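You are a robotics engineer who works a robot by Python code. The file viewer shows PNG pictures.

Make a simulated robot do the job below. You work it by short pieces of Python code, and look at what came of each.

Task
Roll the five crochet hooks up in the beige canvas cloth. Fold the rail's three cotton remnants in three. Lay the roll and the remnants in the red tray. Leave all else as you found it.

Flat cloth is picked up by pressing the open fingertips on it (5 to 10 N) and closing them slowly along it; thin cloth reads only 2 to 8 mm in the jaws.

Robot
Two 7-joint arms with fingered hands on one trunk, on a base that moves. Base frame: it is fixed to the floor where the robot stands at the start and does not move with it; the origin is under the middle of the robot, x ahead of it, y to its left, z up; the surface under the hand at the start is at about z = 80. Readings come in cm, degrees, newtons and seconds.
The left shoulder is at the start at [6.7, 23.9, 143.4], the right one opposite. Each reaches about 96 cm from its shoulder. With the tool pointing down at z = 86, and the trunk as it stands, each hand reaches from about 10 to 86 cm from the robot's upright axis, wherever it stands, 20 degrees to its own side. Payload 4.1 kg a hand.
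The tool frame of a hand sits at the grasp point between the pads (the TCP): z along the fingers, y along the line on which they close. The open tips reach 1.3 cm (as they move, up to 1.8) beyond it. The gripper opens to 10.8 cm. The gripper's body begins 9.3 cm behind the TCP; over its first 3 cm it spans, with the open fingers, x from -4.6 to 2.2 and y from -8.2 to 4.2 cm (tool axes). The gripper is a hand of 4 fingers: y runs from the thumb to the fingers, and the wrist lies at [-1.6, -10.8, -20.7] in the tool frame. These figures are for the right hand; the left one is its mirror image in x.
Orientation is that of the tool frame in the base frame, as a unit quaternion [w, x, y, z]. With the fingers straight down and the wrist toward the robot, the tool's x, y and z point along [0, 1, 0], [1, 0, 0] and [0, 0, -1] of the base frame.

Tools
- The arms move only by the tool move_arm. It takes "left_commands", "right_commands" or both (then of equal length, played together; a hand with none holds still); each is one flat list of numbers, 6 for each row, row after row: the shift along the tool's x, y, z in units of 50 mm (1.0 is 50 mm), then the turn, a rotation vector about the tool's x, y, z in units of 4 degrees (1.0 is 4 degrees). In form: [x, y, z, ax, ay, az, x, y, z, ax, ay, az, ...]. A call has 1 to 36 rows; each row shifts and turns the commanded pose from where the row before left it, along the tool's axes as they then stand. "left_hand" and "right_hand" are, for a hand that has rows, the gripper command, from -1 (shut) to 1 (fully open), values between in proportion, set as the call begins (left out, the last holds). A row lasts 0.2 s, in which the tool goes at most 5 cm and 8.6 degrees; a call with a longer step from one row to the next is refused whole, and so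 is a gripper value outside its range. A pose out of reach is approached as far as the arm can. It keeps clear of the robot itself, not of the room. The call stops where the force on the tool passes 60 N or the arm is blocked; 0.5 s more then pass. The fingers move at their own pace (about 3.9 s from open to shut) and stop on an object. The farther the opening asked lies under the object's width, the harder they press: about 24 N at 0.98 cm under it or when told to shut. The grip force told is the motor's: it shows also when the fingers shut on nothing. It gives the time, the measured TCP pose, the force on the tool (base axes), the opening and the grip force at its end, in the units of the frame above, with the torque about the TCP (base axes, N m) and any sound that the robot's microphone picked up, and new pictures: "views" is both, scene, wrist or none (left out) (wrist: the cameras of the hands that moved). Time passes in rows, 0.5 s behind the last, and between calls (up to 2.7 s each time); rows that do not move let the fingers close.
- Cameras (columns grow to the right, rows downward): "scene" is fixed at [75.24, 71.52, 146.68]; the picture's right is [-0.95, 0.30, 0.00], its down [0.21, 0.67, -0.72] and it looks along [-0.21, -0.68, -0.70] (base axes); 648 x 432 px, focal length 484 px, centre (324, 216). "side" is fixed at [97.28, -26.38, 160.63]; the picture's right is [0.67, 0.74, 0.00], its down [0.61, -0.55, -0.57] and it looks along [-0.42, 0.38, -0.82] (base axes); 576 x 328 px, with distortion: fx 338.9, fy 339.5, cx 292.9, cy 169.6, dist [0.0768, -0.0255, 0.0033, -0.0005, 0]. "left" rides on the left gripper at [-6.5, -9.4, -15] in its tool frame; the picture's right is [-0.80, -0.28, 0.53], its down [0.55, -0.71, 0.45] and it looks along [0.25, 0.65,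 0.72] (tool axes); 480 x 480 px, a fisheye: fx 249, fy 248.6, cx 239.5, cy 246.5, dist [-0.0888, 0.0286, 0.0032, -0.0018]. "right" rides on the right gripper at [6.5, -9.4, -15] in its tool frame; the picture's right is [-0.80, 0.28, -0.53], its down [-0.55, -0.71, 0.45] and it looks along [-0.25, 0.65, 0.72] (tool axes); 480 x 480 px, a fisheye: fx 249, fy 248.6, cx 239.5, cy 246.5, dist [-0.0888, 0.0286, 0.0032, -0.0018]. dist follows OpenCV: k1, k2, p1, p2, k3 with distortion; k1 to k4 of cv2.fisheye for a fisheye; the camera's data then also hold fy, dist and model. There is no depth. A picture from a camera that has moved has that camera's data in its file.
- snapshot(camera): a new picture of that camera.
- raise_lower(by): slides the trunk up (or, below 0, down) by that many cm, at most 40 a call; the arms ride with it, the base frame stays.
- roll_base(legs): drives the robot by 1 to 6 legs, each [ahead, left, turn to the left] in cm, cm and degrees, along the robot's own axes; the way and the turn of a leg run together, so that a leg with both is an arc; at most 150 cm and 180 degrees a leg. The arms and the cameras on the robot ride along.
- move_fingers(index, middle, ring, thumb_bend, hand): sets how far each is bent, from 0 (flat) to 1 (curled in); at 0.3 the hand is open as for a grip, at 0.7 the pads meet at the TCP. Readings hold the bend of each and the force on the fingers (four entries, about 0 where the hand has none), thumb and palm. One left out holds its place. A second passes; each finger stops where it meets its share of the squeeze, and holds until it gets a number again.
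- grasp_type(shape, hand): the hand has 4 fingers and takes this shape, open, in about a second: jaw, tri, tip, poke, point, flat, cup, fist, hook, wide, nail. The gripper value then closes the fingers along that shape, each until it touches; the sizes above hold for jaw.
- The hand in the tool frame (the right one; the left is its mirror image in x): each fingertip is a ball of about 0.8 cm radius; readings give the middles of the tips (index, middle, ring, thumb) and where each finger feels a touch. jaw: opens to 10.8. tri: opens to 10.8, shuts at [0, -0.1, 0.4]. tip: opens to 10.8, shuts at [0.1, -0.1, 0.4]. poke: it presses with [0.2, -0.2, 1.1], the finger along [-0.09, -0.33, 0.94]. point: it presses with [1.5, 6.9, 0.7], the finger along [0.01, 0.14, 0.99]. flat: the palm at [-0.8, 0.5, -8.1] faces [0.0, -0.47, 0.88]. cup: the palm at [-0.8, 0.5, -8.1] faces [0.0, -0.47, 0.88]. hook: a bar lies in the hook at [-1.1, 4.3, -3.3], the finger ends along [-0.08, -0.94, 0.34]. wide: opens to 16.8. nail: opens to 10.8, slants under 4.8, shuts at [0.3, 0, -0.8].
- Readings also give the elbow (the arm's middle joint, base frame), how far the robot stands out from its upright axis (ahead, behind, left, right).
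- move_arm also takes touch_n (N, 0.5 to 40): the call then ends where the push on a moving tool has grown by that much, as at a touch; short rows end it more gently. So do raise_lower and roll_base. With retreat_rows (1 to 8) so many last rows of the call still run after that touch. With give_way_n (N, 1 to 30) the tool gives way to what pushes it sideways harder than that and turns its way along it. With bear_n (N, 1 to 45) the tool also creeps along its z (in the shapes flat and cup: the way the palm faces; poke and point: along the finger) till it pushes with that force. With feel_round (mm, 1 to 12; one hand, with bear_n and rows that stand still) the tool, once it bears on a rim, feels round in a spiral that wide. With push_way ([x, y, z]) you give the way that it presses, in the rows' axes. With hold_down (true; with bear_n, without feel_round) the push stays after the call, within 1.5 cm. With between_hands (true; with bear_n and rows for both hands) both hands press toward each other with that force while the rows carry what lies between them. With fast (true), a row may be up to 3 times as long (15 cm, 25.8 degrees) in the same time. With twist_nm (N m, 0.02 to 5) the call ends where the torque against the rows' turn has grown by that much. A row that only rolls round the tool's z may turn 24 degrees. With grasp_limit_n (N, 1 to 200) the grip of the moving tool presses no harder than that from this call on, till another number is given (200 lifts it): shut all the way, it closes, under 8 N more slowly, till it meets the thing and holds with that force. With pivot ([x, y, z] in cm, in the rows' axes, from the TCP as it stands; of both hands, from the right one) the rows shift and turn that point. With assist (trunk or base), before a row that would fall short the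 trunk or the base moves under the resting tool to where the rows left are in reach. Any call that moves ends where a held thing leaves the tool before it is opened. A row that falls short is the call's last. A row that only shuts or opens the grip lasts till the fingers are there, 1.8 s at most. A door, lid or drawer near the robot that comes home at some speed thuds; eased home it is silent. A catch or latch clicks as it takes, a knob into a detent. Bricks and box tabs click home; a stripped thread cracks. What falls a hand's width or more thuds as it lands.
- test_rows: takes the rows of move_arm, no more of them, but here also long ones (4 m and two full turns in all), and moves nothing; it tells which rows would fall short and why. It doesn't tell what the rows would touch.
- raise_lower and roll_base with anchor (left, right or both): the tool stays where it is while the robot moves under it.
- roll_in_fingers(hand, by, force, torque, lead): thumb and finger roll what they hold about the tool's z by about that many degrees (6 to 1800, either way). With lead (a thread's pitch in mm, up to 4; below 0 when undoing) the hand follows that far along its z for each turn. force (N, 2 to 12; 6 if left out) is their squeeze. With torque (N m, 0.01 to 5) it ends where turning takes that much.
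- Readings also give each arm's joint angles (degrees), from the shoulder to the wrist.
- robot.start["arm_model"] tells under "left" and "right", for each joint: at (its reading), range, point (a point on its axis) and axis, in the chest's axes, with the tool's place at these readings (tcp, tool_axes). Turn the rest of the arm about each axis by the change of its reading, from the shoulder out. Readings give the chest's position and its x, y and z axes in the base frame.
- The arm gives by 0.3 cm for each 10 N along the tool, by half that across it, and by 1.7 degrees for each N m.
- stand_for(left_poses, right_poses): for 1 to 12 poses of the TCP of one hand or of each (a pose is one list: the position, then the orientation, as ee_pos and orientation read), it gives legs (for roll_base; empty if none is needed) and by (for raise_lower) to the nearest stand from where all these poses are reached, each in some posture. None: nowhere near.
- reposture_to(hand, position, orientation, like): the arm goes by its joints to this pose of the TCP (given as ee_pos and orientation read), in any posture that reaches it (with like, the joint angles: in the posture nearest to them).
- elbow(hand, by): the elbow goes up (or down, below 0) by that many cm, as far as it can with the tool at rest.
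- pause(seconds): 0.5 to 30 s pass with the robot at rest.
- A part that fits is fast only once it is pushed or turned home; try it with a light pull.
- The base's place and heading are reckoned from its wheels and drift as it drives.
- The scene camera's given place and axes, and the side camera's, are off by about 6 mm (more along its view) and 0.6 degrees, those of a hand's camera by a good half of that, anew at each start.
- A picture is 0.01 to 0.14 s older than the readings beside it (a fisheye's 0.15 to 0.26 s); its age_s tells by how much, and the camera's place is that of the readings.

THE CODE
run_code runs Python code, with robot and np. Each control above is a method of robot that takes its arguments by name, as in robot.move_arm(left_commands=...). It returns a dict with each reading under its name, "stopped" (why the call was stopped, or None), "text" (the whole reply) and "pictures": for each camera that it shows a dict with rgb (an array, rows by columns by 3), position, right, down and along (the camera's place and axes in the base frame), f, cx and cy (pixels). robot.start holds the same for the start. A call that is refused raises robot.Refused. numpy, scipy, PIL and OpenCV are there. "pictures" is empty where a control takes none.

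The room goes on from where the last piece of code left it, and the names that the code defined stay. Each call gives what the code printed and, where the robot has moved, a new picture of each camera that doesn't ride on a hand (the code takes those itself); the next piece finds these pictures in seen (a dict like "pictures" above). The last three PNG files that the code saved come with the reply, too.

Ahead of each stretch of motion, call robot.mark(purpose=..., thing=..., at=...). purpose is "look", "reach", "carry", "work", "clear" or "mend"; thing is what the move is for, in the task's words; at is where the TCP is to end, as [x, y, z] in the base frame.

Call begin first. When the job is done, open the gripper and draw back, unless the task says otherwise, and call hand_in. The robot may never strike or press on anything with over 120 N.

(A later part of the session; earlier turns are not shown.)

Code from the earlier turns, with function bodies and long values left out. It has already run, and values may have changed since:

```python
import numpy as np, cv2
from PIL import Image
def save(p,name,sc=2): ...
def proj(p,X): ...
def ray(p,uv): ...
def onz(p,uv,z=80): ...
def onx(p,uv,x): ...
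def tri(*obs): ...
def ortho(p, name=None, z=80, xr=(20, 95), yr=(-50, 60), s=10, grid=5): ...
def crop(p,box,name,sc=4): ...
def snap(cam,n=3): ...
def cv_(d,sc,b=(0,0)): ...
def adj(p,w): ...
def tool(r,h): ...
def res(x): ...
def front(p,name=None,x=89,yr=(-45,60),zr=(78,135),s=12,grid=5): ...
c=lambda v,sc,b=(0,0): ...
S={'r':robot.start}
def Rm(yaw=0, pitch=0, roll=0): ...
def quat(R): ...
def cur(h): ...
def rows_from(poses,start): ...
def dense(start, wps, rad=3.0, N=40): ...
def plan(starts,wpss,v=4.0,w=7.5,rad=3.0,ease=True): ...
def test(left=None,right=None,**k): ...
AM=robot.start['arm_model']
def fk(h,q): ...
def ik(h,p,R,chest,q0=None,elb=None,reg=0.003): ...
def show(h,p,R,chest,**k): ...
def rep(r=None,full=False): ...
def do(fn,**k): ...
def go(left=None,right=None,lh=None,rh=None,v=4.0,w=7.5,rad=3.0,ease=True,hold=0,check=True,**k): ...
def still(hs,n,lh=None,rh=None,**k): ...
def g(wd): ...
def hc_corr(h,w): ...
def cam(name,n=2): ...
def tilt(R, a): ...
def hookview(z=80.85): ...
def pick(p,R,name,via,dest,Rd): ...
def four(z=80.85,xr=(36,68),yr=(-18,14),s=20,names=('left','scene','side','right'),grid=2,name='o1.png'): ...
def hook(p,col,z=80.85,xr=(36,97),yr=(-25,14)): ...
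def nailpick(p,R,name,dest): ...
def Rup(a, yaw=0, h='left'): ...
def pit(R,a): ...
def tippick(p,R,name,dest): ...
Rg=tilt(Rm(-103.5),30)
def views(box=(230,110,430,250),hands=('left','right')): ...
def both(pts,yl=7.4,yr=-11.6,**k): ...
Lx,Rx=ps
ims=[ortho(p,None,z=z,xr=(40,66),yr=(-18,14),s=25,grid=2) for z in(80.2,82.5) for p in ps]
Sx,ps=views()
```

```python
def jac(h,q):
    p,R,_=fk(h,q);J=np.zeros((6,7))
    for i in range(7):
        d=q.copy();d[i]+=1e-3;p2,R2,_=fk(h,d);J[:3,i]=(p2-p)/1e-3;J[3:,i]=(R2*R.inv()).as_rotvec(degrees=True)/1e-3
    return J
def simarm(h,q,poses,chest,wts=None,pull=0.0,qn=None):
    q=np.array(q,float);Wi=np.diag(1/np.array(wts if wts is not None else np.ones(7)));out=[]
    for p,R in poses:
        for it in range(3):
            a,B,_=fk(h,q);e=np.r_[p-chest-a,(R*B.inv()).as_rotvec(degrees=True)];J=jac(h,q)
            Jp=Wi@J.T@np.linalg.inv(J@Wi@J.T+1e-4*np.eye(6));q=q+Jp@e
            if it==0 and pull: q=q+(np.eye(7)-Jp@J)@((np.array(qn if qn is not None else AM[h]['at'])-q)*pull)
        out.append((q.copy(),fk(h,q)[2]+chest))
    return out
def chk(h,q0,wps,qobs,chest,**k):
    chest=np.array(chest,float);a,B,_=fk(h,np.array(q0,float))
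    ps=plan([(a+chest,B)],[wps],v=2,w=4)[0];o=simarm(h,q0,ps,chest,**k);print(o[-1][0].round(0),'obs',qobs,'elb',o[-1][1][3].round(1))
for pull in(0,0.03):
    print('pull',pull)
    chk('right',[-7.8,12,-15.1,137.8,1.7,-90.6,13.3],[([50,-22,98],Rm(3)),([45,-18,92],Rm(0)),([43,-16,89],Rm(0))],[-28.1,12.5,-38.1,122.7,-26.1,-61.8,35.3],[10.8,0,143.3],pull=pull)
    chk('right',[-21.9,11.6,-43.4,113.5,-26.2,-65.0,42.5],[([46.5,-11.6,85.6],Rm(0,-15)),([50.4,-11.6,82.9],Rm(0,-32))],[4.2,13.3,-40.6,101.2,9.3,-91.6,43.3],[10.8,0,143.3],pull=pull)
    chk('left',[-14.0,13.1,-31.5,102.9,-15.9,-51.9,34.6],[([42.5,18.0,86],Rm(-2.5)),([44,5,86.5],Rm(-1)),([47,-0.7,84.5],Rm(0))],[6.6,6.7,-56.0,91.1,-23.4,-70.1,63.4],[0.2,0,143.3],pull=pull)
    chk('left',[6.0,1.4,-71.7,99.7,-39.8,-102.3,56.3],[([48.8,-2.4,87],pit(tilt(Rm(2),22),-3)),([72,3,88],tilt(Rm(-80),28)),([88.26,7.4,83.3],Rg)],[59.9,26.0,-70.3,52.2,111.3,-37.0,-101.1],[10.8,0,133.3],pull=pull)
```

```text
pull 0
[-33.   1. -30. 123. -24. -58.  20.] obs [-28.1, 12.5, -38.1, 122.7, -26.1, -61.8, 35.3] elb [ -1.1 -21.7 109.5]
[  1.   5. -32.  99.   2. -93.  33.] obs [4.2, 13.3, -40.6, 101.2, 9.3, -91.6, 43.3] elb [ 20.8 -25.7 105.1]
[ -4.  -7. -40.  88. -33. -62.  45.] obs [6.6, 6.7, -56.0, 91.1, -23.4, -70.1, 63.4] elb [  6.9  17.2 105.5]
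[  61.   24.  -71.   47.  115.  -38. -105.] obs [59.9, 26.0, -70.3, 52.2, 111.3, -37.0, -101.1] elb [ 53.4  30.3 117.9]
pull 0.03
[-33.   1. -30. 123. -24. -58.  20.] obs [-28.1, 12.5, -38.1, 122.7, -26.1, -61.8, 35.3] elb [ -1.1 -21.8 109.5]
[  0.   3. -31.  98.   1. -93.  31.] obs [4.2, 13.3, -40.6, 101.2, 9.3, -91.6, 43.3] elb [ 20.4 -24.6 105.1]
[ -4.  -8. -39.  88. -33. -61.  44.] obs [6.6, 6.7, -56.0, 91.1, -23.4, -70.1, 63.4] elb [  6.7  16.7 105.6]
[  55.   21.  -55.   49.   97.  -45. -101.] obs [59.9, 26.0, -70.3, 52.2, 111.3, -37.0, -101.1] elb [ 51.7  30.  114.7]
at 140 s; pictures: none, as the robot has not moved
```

```python
def pred(h,wps,q0=None,chest=None,verbose=True):
    q0=S['r'][h+'_joint angles'] if q0 is None else q0;chest=np.array(S['r']['chest position'] if chest is None else chest,float)
    a,B,_=fk(h,np.array(q0,float));ps=plan([(a+chest,B)],[wps],v=2.5,w=5)[0];o=simarm(h,q0,ps,chest)
    E=np.array([x[1][3] for x in o]);Wr=np.array([x[1][5] for x in o]);Q=np.array([x[0] for x in o])
    if verbose: print(h,'q',Q[-1].round(0),'elbow',E[-1].round(1),'elbow y range',E[:,1].min().round(1),E[:,1].max().round(1),'zmin',E[:,2].min().round(1),'wrist y',Wr[:,1].min().round(1),Wr[:,1].max().round(1),'zmin',Wr[:,2].min().round(1))
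    return Q[-1]
rep()
pred('right',[([52,-12,85.5],Rm(0,-15)),([52,-20,90],Rm(0,0))])
pred('right',[([52,-12,85.5],Rm(0,-15)),([54,-20,88],Rm(-15,0))])
pred('right',[([52,-12,85.5],Rm(0,-15)),([58,-20,88],Rm(-10,0))])
```

```text
t 140.4 stopped: None | base [10.72, 0.05, -0.1] chest [10.83, -0.07, 143.37] out [48.0, 29.0, 43.0, 39.0]
  left [51.07  3.03 87.99] F [1.3, 2.2, -1.4] w 2.93 gf 0.0 ff [0.0, 0.0, 0.0, 0.0, 0.0, 0.0] elb [29.8, 36.0, 108.9] q [16.3, 23.9, -74.9, 110.2, -10.4, -85.6, 82.0]
  right [ 50.73 -11.65  83.43] F [2.2, 0.7, -1.3] w 2.99 gf 0.1 ff [0.0, 0.0, 0.0, 0.0, 0.1, 0.0] elb [20.0, -31.8, 105.9] q [0.3, 15.0, -43.6, 105.1, 0.1, -84.0, 45.0]
right q [-11.  27. -40. 120. -13. -68.  47.] elbow [ 12.6 -39.2 108.5] elbow y range -39.2 -32.1 zmin 105.9 wrist y -21.6 -13.3 zmin 107.4
right q [ -9.  19. -38. 112. -21. -72.  58.] elbow [ 13.6 -34.6 106.7] elbow y range -34.6 -32.1 zmin 105.9 wrist y -18.8 -13.3 zmin 107.4
right q [ -4.  20. -37. 109. -15. -70.  54.] elbow [ 17.4 -35.5 106.8] elbow y range -35.5 -32.1 zmin 105.9 wrist y -19.7 -13.3 zmin 107.4
at 140 s; pictures: none, as the robot has not moved
```

```python
for t in [([60,-17,88],Rm(-20,0)),([62,-18,88],Rm(-25,0)),([62,-18,88],Rm(-20,-10)),([63,-17,88],Rm(-15,-10))]:
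    pred('right',[([52.5,-12,85.5],Rm(-3,-18)),t])
```

```text
right q [ -0.  13. -38. 103. -22. -76.  62.] elbow [ 20.  -31.  105.7] elbow y range -31.7 -31.0 zmin 105.7 wrist y -14.8 -13.2 zmin 107.6
right q [  2.  12. -36. 100. -22. -78.  65.] elbow [ 21.7 -30.1 105.7] elbow y range -31.7 -30.1 zmin 105.7 wrist y -14.9 -13.2 zmin 107.6
right q [  6.  14. -33. 101.  -8. -83.  57.] elbow [ 24.4 -31.2 106.3] elbow y range -31.7 -31.2 zmin 105.9 wrist y -17.1 -13.2 zmin 107.6
right q [  8.  14. -34. 100.  -5. -81.  53.] elbow [ 25.6 -31.5 106.6] elbow y range -31.7 -31.5 zmin 105.9 wrist y -16.7 -13.2 zmin 107.6
at 140 s; pictures: none, as the robot has not moved
```

```python
robot.mark(purpose='clear',thing='beige canvas cloth',at=[62,-18.5,88])
r=go(right=[([52.5,-12,85.5],Rm(-3,-18)),([62,-18.5,88],Rm(-23,-6))],v=3,rad=1.5)
robot.mark(purpose='reach',thing='hem of the beige canvas cloth',at=[47.6,-1.7,83])
r=go(left=[([47.6,-1.7,85.5],Rm(0))],lh=g(0.7),v=1.5);rep(full=True)
Sx,ps=views()
ims=[ortho(p,None,z=81.8,xr=(40,66),yr=(-18,14),s=25,grid=2) for p in ps]
Image.fromarray(np.hstack(ims)).save('o1.png')
```

```text
t 144.1 stopped: None | base [10.72, 0.05, -0.1] chest [10.85, -0.11, 143.24] out [58.0, 29.0, 38.0, 38.0]
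  left [47.54 -1.7  85.48] F [0.2, 0.9, -0.3] w 0.55 gf 0.1 ff [0.0, 0.0, 0.1, 0.1, 0.1, 0.0] elb [27.6, 32.4, 107.11] q [13.6, 18.1, -81.6, 103.3, -21.9, -84.3, 87.6]
     tips [[48.62, -2.59, 84.99], [48.64, -0.86, 85.02], [48.77, 1.09, 85.51], [46.36, -1.73, 85.13]] tool [[-0.88, 1.08, 0.49], [0.85, 1.09, 0.47], [2.8, 1.21, -0.02], [-0.04, -1.18, 0.34]] [0.67, 0.67, 0.68, 0.68]
  right [ 61.9  -18.63  87.88] F [0.0, 0.3, -0.3] w 2.99 gf 0.1 ff [0.0, 0.0, 0.0, 0.1, 0.0, 0.0] elb [23.0, -30.9, 105.9] q [4.1, 13.2, -33.7, 101.4, -13.3, -81.3, 60.2]
     tips [[64.35, -18.68, 87.2], [63.52, -20.41, 87.31], [62.91, -21.95, 87.62], [59.67, -17.7, 87.85]] tool [[0.93, 2.33, 0.43], [-0.99, 2.24, 0.33], [-2.65, 2.26, 0.01], [-0.03, -2.4, 0.29]] [0.59, 0.59, 0.59, 0.59]
at 144 s; pictures: scene, side, c1.png, l.png, o1.png
```

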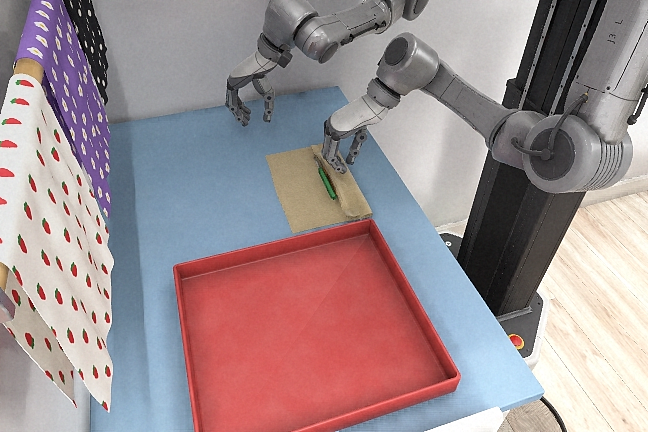

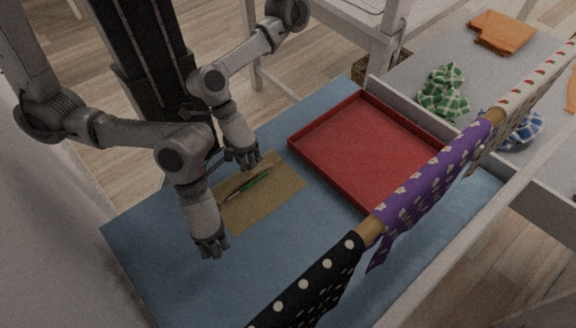

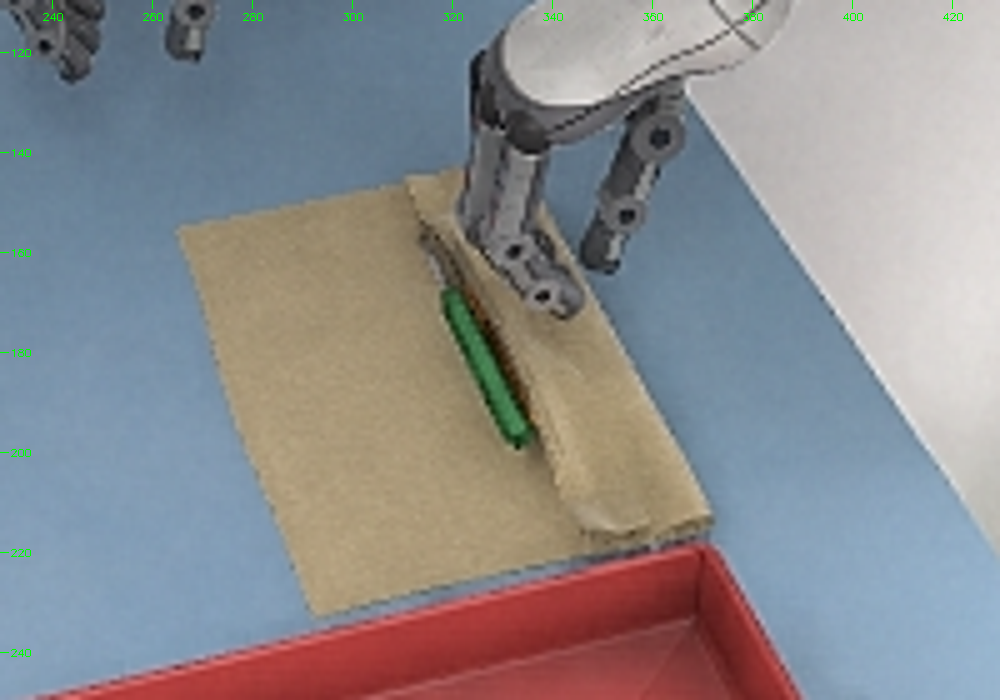

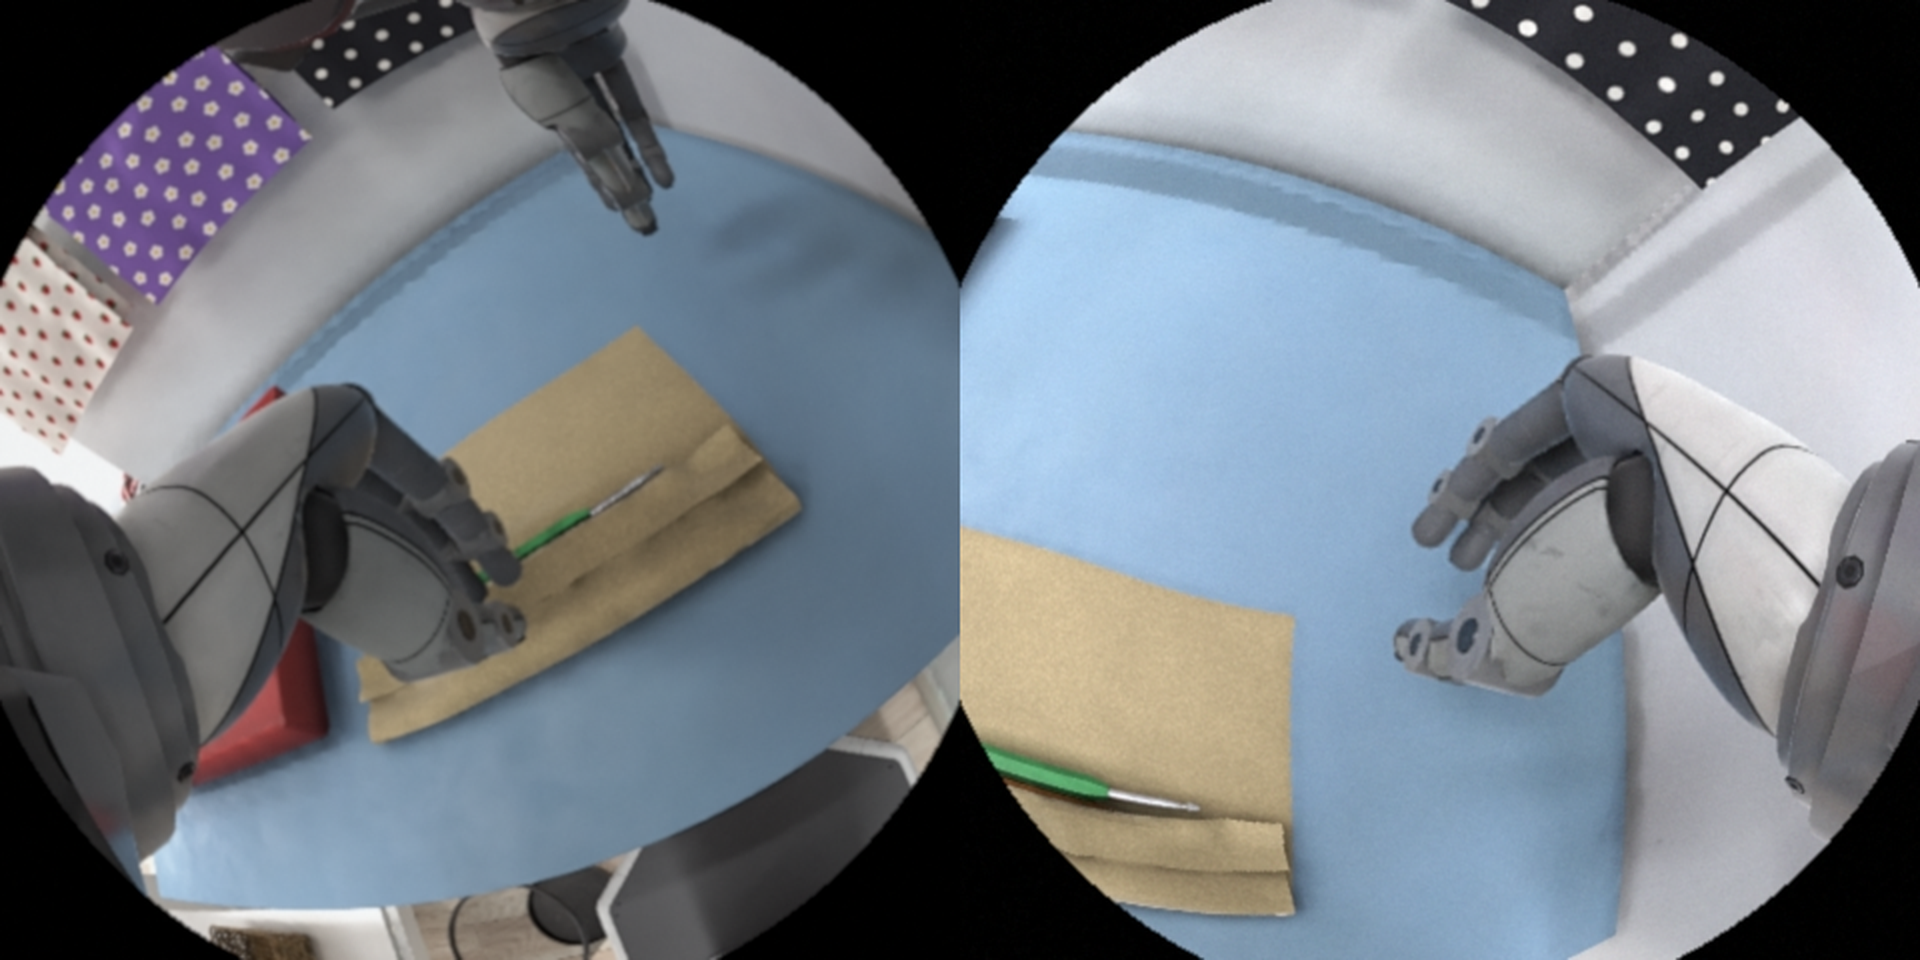

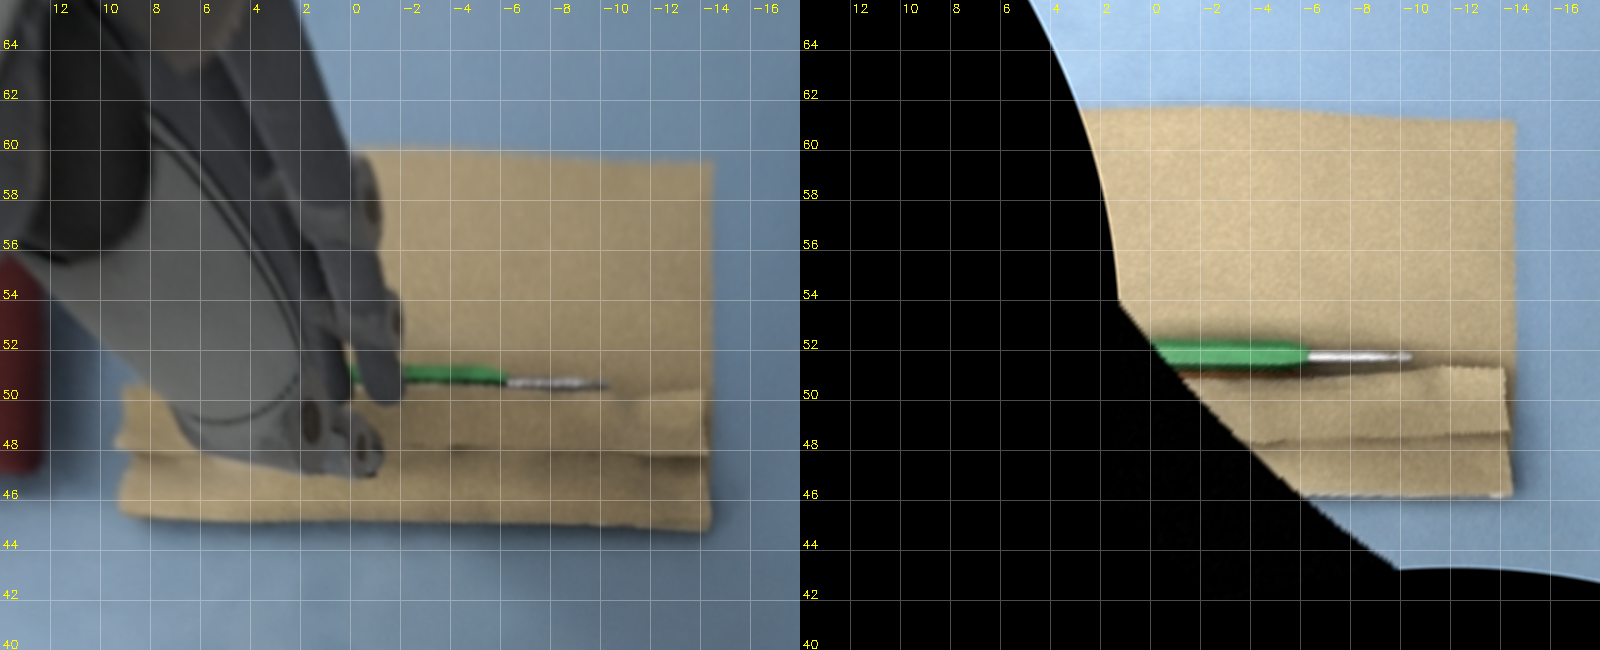

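```python
crop(ps[1],(20,360,200,480),'c2.png',7)
robot.mark(purpose='work',thing='hem of the beige canvas cloth',at=[49.6,-1.7,82.9])
r=go(left=[([47.8,-1.7,82.9],Rm(0))],v=0.9);rep(full=True)
r=go(left=[([49.3,-1.7,82.9],Rm(0))],lh=g(3.6),v=0.28,ease=False);rep(full=True)
Sx,ps=views()
```

```text
t 145.2 stopped: None | base [10.72, 0.05, -0.1] chest [10.87, -0.12, 143.24] out [58.0, 29.0, 38.0, 38.0]
  left [47.7  -1.7  82.91] F [1.2, 0.8, 0.3] w 0.55 gf 0.0 ff [0.0, 0.1, 0.0, 0.0, 0.0, 0.1] elb [27.1, 31.9, 106.9] q [12.9, 17.3, -81.6, 98.4, -22.8, -80.7, 89.4]
     tips [[48.78, -2.58, 82.42], [48.79, -0.85, 82.45], [48.9, 1.1, 82.94], [46.52, -1.74, 82.56]] tool [[-0.88, 1.08, 0.49], [0.85, 1.09, 0.47], [2.8, 1.21, -0.02], [-0.04, -1.18, 0.34]] [0.67, 0.67, 0.68, 0.68]
  right [ 61.91 -18.63  87.87] F [-0.1, 0.4, -0.4] w 2.99 gf 0.0 ff [0.0, 0.1, 0.1, 0.1, 0.0, 0.0] elb [23.0, -30.9, 105.9] q [4.1, 13.2, -33.7, 101.4, -13.3, -81.3, 60.2]
     tips [[64.36, -18.67, 87.19], [63.53, -20.4, 87.3], [62.92, -21.95, 87.61], [59.68, -17.7, 87.84]] tool [[0.93, 2.33, 0.43], [-0.99, 2.24, 0.33], [-2.65, 2.26, 0.01], [-0.03, -2.4, 0.29]] [0.59, 0.59, 0.59, 0.59]
t 146.7 stopped: None | base [10.72, 0.05, -0.1] chest [10.88, -0.12, 143.29] out [58.0, 29.0, 38.0, 38.0]
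  left [49.39 -1.66 82.94] F [0.3, 1.9, -0.9] w 3.41 gf 0.0 ff [0.1, 0.0, 0.1, 0.1, 0.0, 0.0] elb [28.4, 31.8, 107.2] q [14.7, 17.3, -80.6, 97.5, -20.3, -79.7, 89.0]
     tips [[51.91, -2.38, 82.44], [51.94, -0.8, 82.48], [52.0, 1.15, 82.9], [46.83, -1.42, 82.65]] tool [[-0.72, 2.52, 0.49], [0.86, 2.55, 0.45], [2.81, 2.61, 0.03], [0.24, -2.56, 0.3]] [0.57, 0.56, 0.57, 0.57]
  right [ 61.91 -18.63  87.87] F [0.0, 0.3, -0.2] w 2.99 gf 0.1 ff [0.0, 0.0, 0.0, 0.1, 0.0, 0.0] elb [22.9, -30.9, 105.9] q [4.1, 13.2, -33.7, 101.3, -13.3, -81.2, 60.3]
     tips [[64.36, -18.68, 87.19], [63.53, -20.41, 87.3], [62.92, -21.95, 87.61], [59.68, -17.7, 87.84]] tool [[0.93, 2.33, 0.43], [-0.99, 2.24, 0.33], [-2.65, 2.26, 0.01], [-0.03, -2.4, 0.29]] [0.59, 0.59, 0.59, 0.59]
at 147 s; pictures: scene, side, c2.png, c1.png, l.png
```

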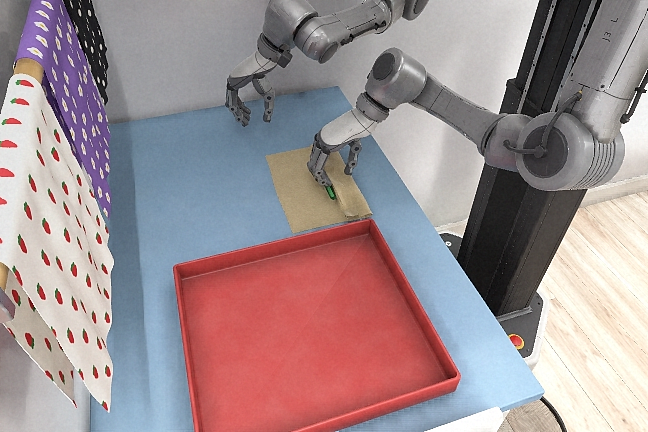

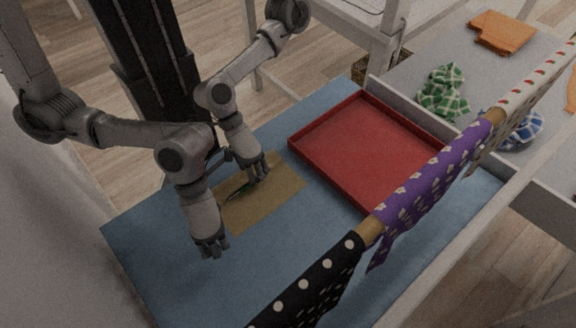

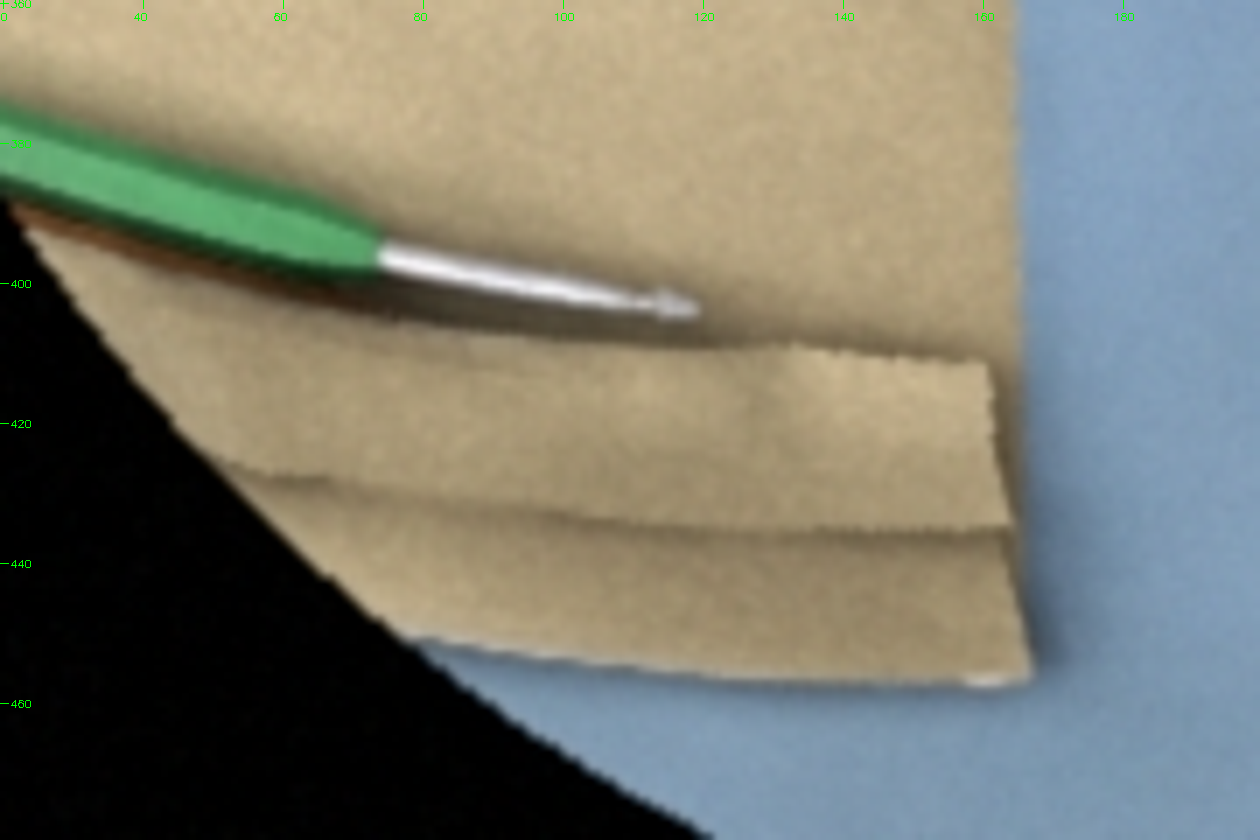

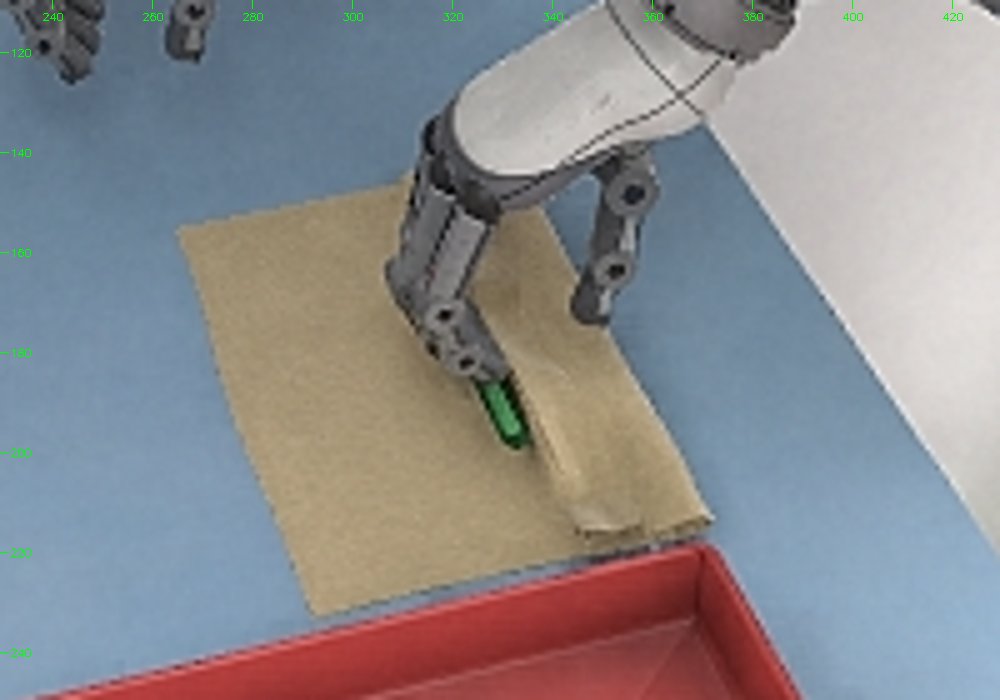

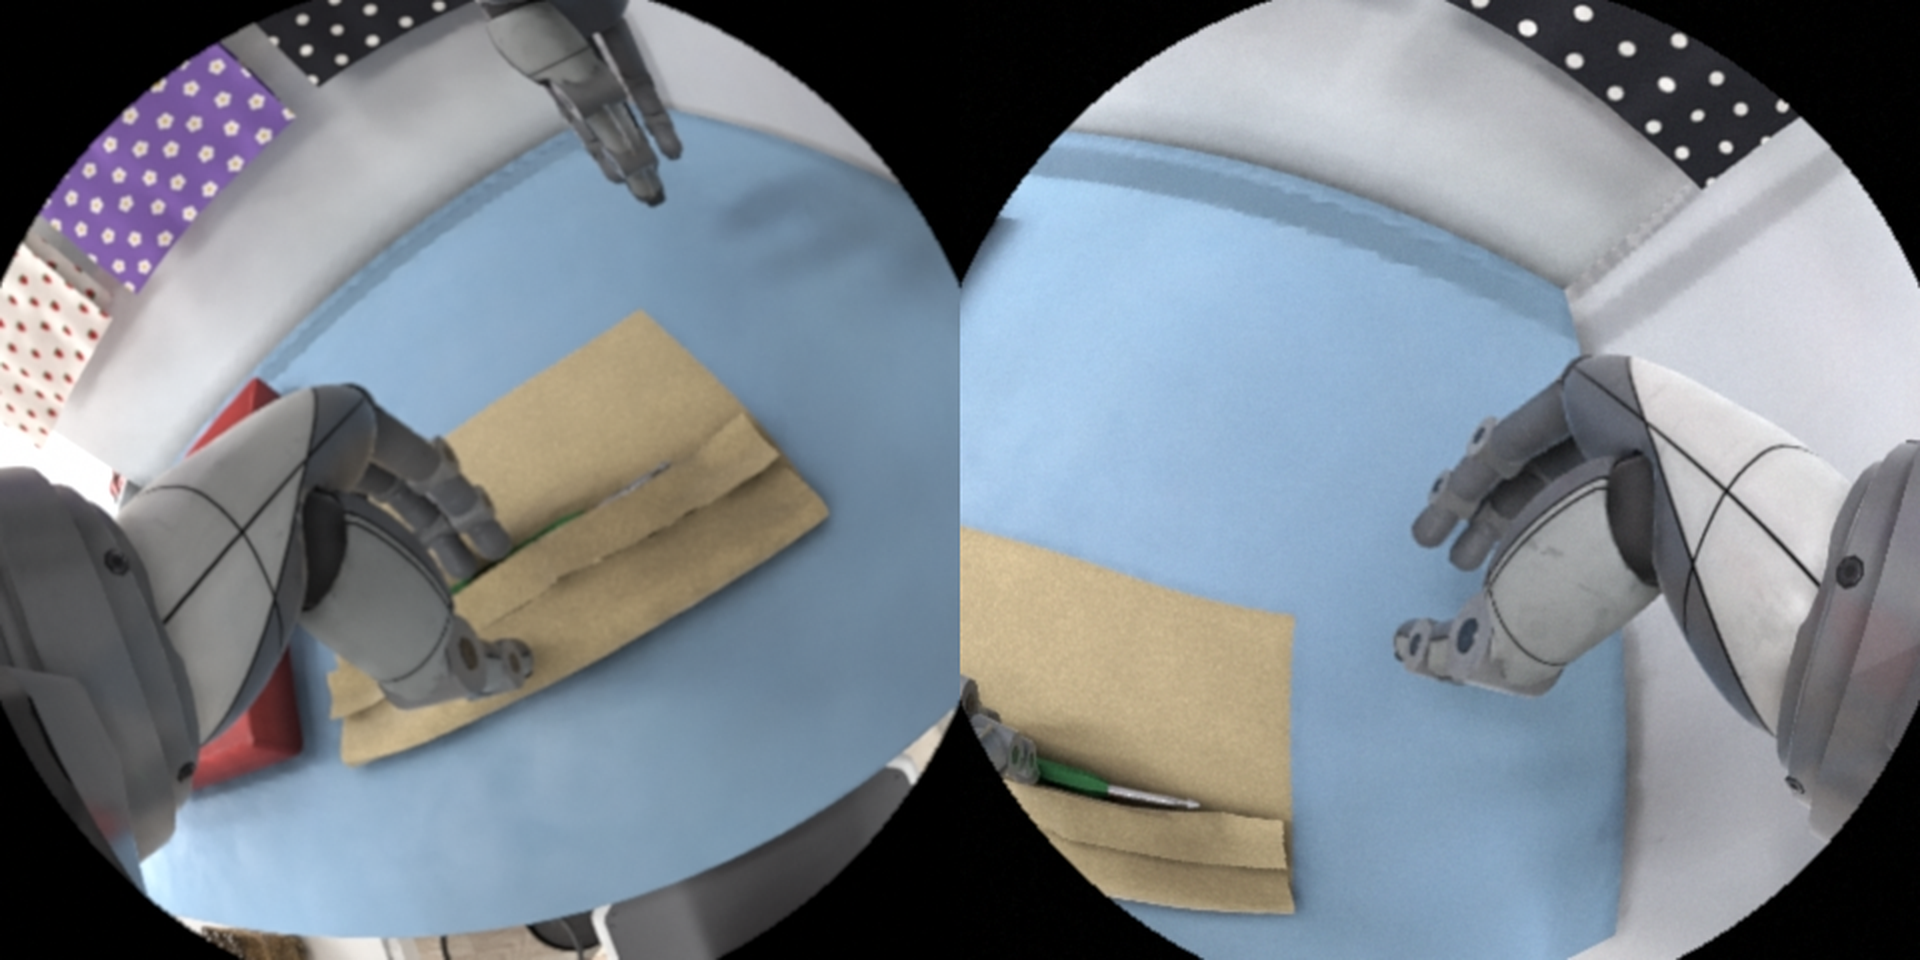

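```python
r=go(left=[([49.3,-1.7,83.9],Rm(0))],v=0.9)
r=go(left=[([48.1,-1.7,83.7],Rm(0))],lh=g(1.4),v=0.35,ease=False)
r=go(left=[([48.1,-1.7,82.55],Rm(0))],v=0.6,ease=False);rep()
r=go(left=[([49.9,-1.7,82.55],Rm(0))],lh=g(5.2),v=0.27,ease=False);rep(full=True)
Sx,ps=views()
```

```text
t 149.7 stopped: None | base [10.72, 0.05, -0.1] chest [10.86, -0.11, 143.29] out [58.0, 29.0, 38.0, 38.0]
  left [48.07 -1.7  82.64] F [0.2, 1.4, 0.4] w 1.47 gf 0.1 ff [0.0, 0.1, 0.0, 0.0, 0.1, 0.1] elb [27.7, 32.1, 107.1] q [13.8, 17.7, -82.1, 97.9, -21.9, -79.7, 90.0]
  right [ 61.9  -18.62  87.88] F [-0.2, 0.1, -0.4] w 2.99 gf 0.2 ff [0.1, 0.1, 0.1, 0.0, 0.1, 0.0] elb [23.0, -30.9, 105.9] q [4.1, 13.2, -33.7, 101.3, -13.3, -81.2, 60.3]
t 151.6 stopped: None | base [10.72, 0.05, -0.1] chest [10.88, -0.12, 143.28] out [58.0, 29.0, 38.0, 38.0]
  left [49.98 -1.71 82.47] F [2.1, 3.4, -0.5] w 5.39 gf 0.0 ff [0.0, 0.0, 0.0, 0.0, 0.0, 0.1] elb [28.6, 31.7, 107.3] q [15.0, 17.1, -80.5, 96.1, -20.4, -78.6, 89.4]
     tips [[53.31, -2.48, 82.04], [53.34, -0.66, 82.04], [53.38, 1.1, 82.48], [46.57, -1.36, 82.13]] tool [[-0.77, 3.33, 0.43], [1.05, 3.36, 0.43], [2.81, 3.4, -0.02], [0.35, -3.41, 0.34]] [0.5, 0.5, 0.51, 0.49]
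  right [ 61.91 -18.63  87.87] F [0.0, 0.2, -0.3] w 2.99 gf 0.0 ff [0.1, 0.1, 0.0, 0.2, 0.0, 0.1] elb [22.9, -30.91, 105.9] q [4.1, 13.2, -33.7, 101.3, -13.3, -81.2, 60.2]
     tips [[64.36, -18.67, 87.19], [63.53, -20.4, 87.3], [62.92, -21.95, 87.61], [59.68, -17.7, 87.84]] tool [[0.93, 2.33, 0.43], [-0.99, 2.24, 0.33], [-2.65, 2.26, 0.01], [-0.03, -2.4, 0.29]] [0.59, 0.59, 0.59, 0.59]
at 152 s; pictures: scene, side, c1.png, l.png
```

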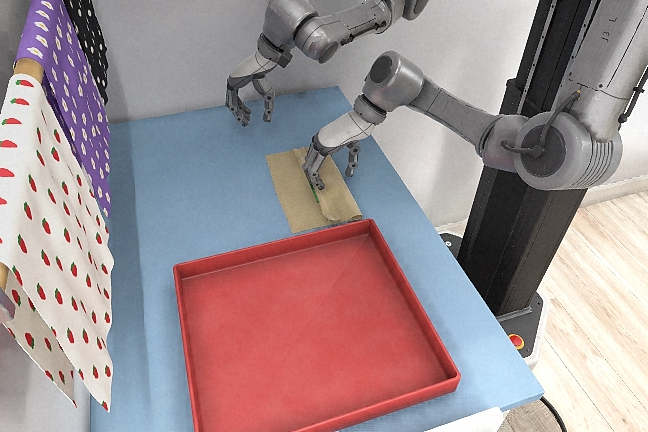

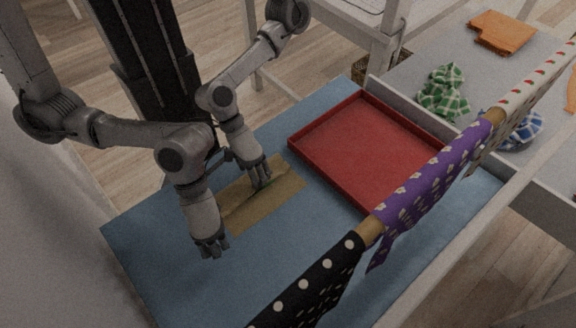

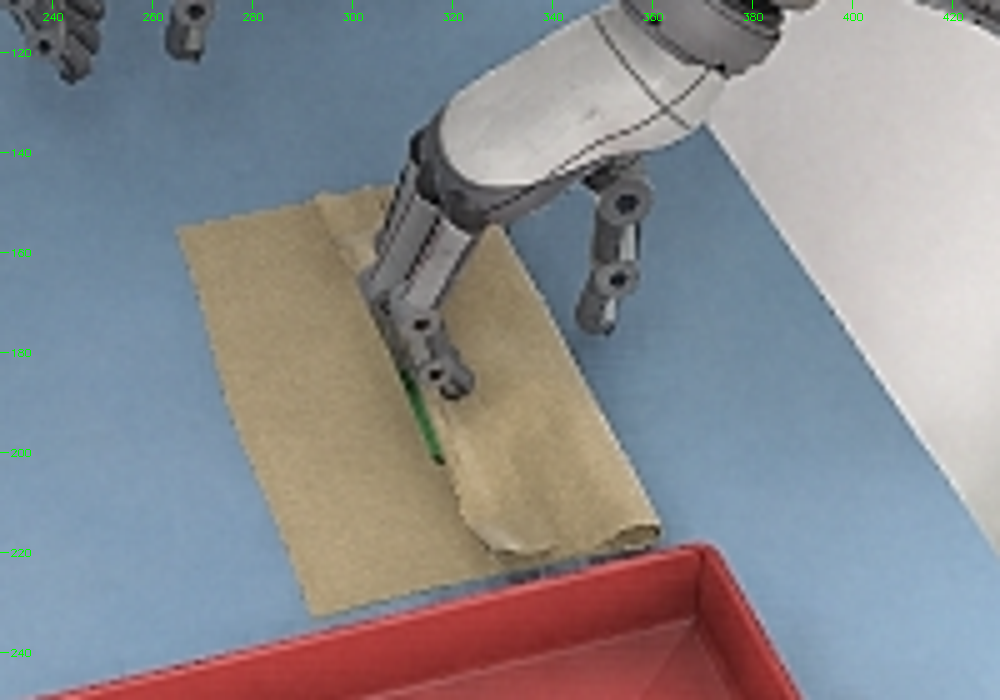

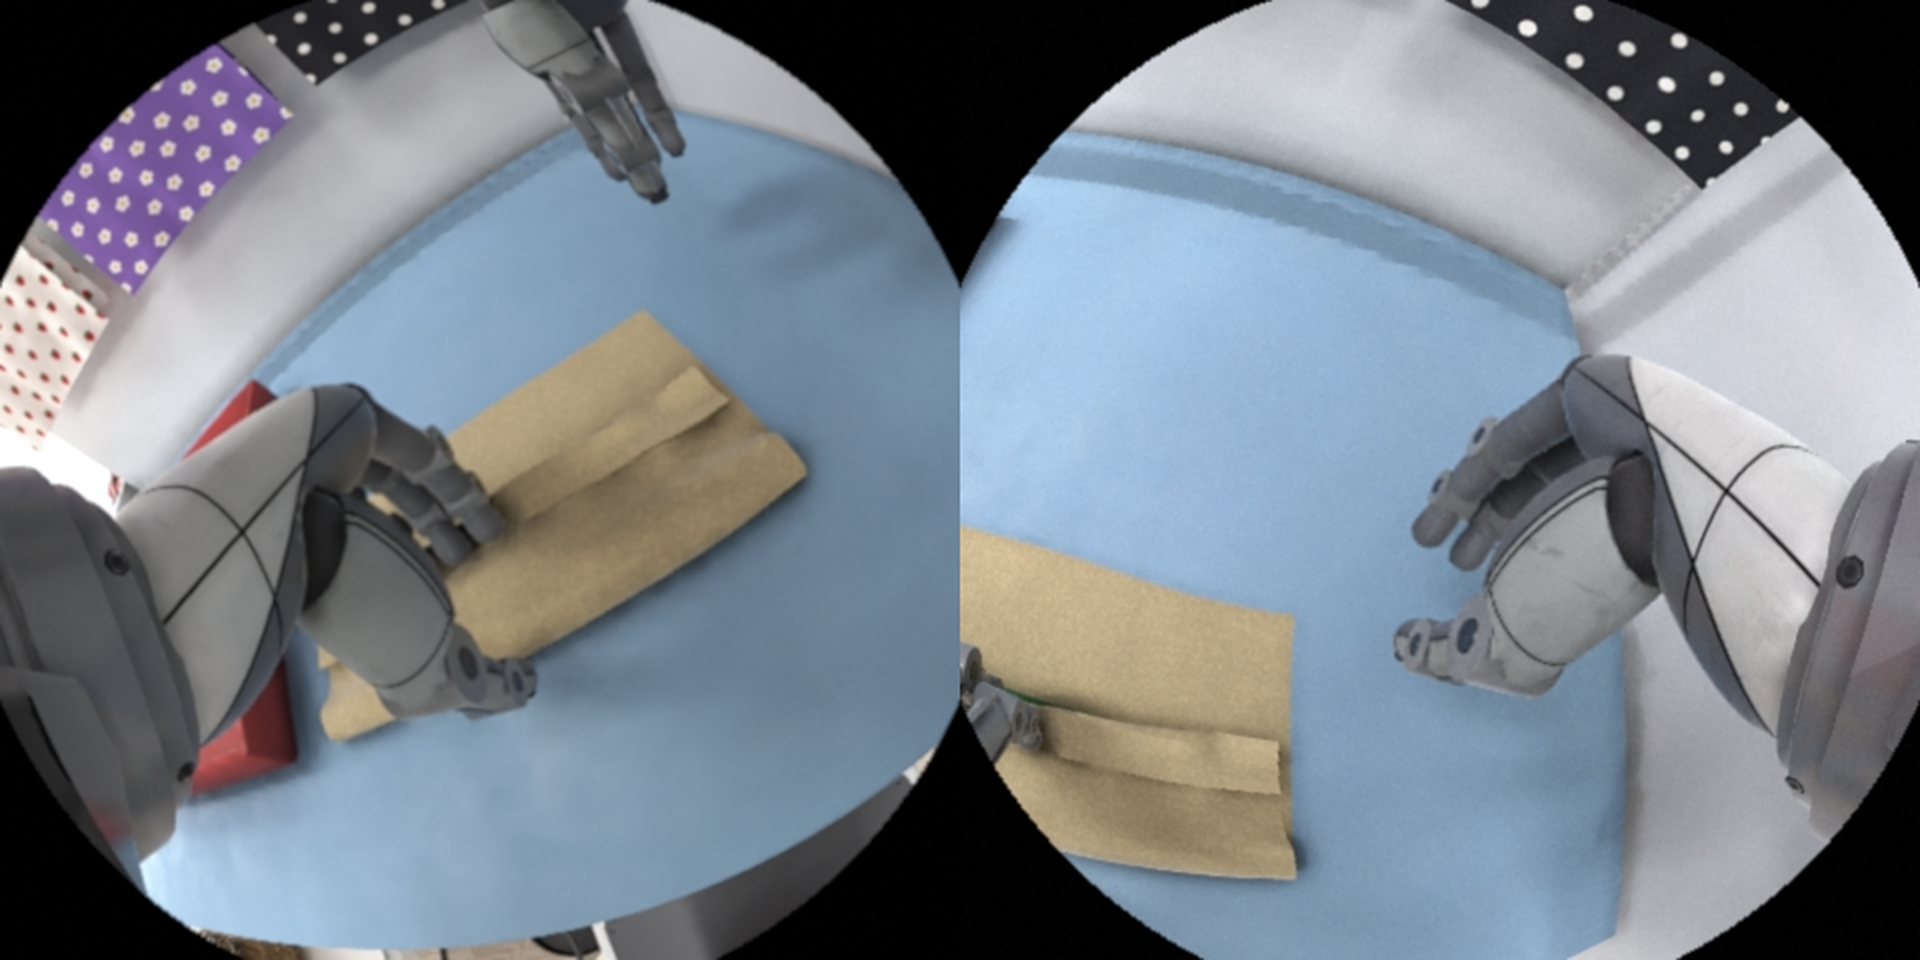

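```python
robot.mark(purpose='reach',thing='ends of the canvas hem',at=[51,7.8,82])
wr=[([58,-16,87],Rm(-12,-3)),([51,-12.8,85],Rm(0))]
pred('right',wr)
r=go(left=[([49.9,-1.5,85.3],Rm(0)),([51,7.8,85.5],Rm(0))],v=2.5,lh=g(1.6),rad=1)
r=go(right=wr,rh=g(1.6),v=2.5);rep()
Sx,ps=views()
ims=[ortho(p,None,z=z,xr=(40,66),yr=(-18,14),s=25,grid=2) for z in(80.6,81.4) for p in ps]
Image.fromarray(np.vstack([np.hstack(ims[:2]),np.hstack(ims[2:])])).save('o1.png')
```

```text
right q [ -9.  20. -48. 109. -23. -65.  55.] elbow [ 13.5 -34.8 106.7] elbow y range -34.8 -31.3 zmin 105.9 wrist y -16.5 -14.4 zmin 105.7
t 155.4 stopped: None | base [10.74, 0.08, -0.1] chest [11.11, 0.52, 143.25] out [46.0, 29.0, 48.0, 42.0]
  left [51.04  8.11 85.49] F [2.0, 2.6, 0.6] w 1.67 gf 0.1 ff [0.1, 0.0, 0.0, 0.0, 0.0, 0.0] elb [27.8, 40.4, 110.1] q [13.7, 30.8, -77.2, 109.3, -18.0, -77.7, 86.6]
  right [ 51.21 -12.34  85.1 ] F [3.5, -0.2, 0.0] w 1.65 gf 0.1 ff [0.0, 0.0, 0.1, 0.0, 0.1, 0.0] elb [13.2, -34.6, 106.6] q [-9.1, 19.7, -47.8, 109.1, -23.3, -64.3, 54.8]
at 155 s; pictures: scene, side, c1.png, l.png, o1.png
```

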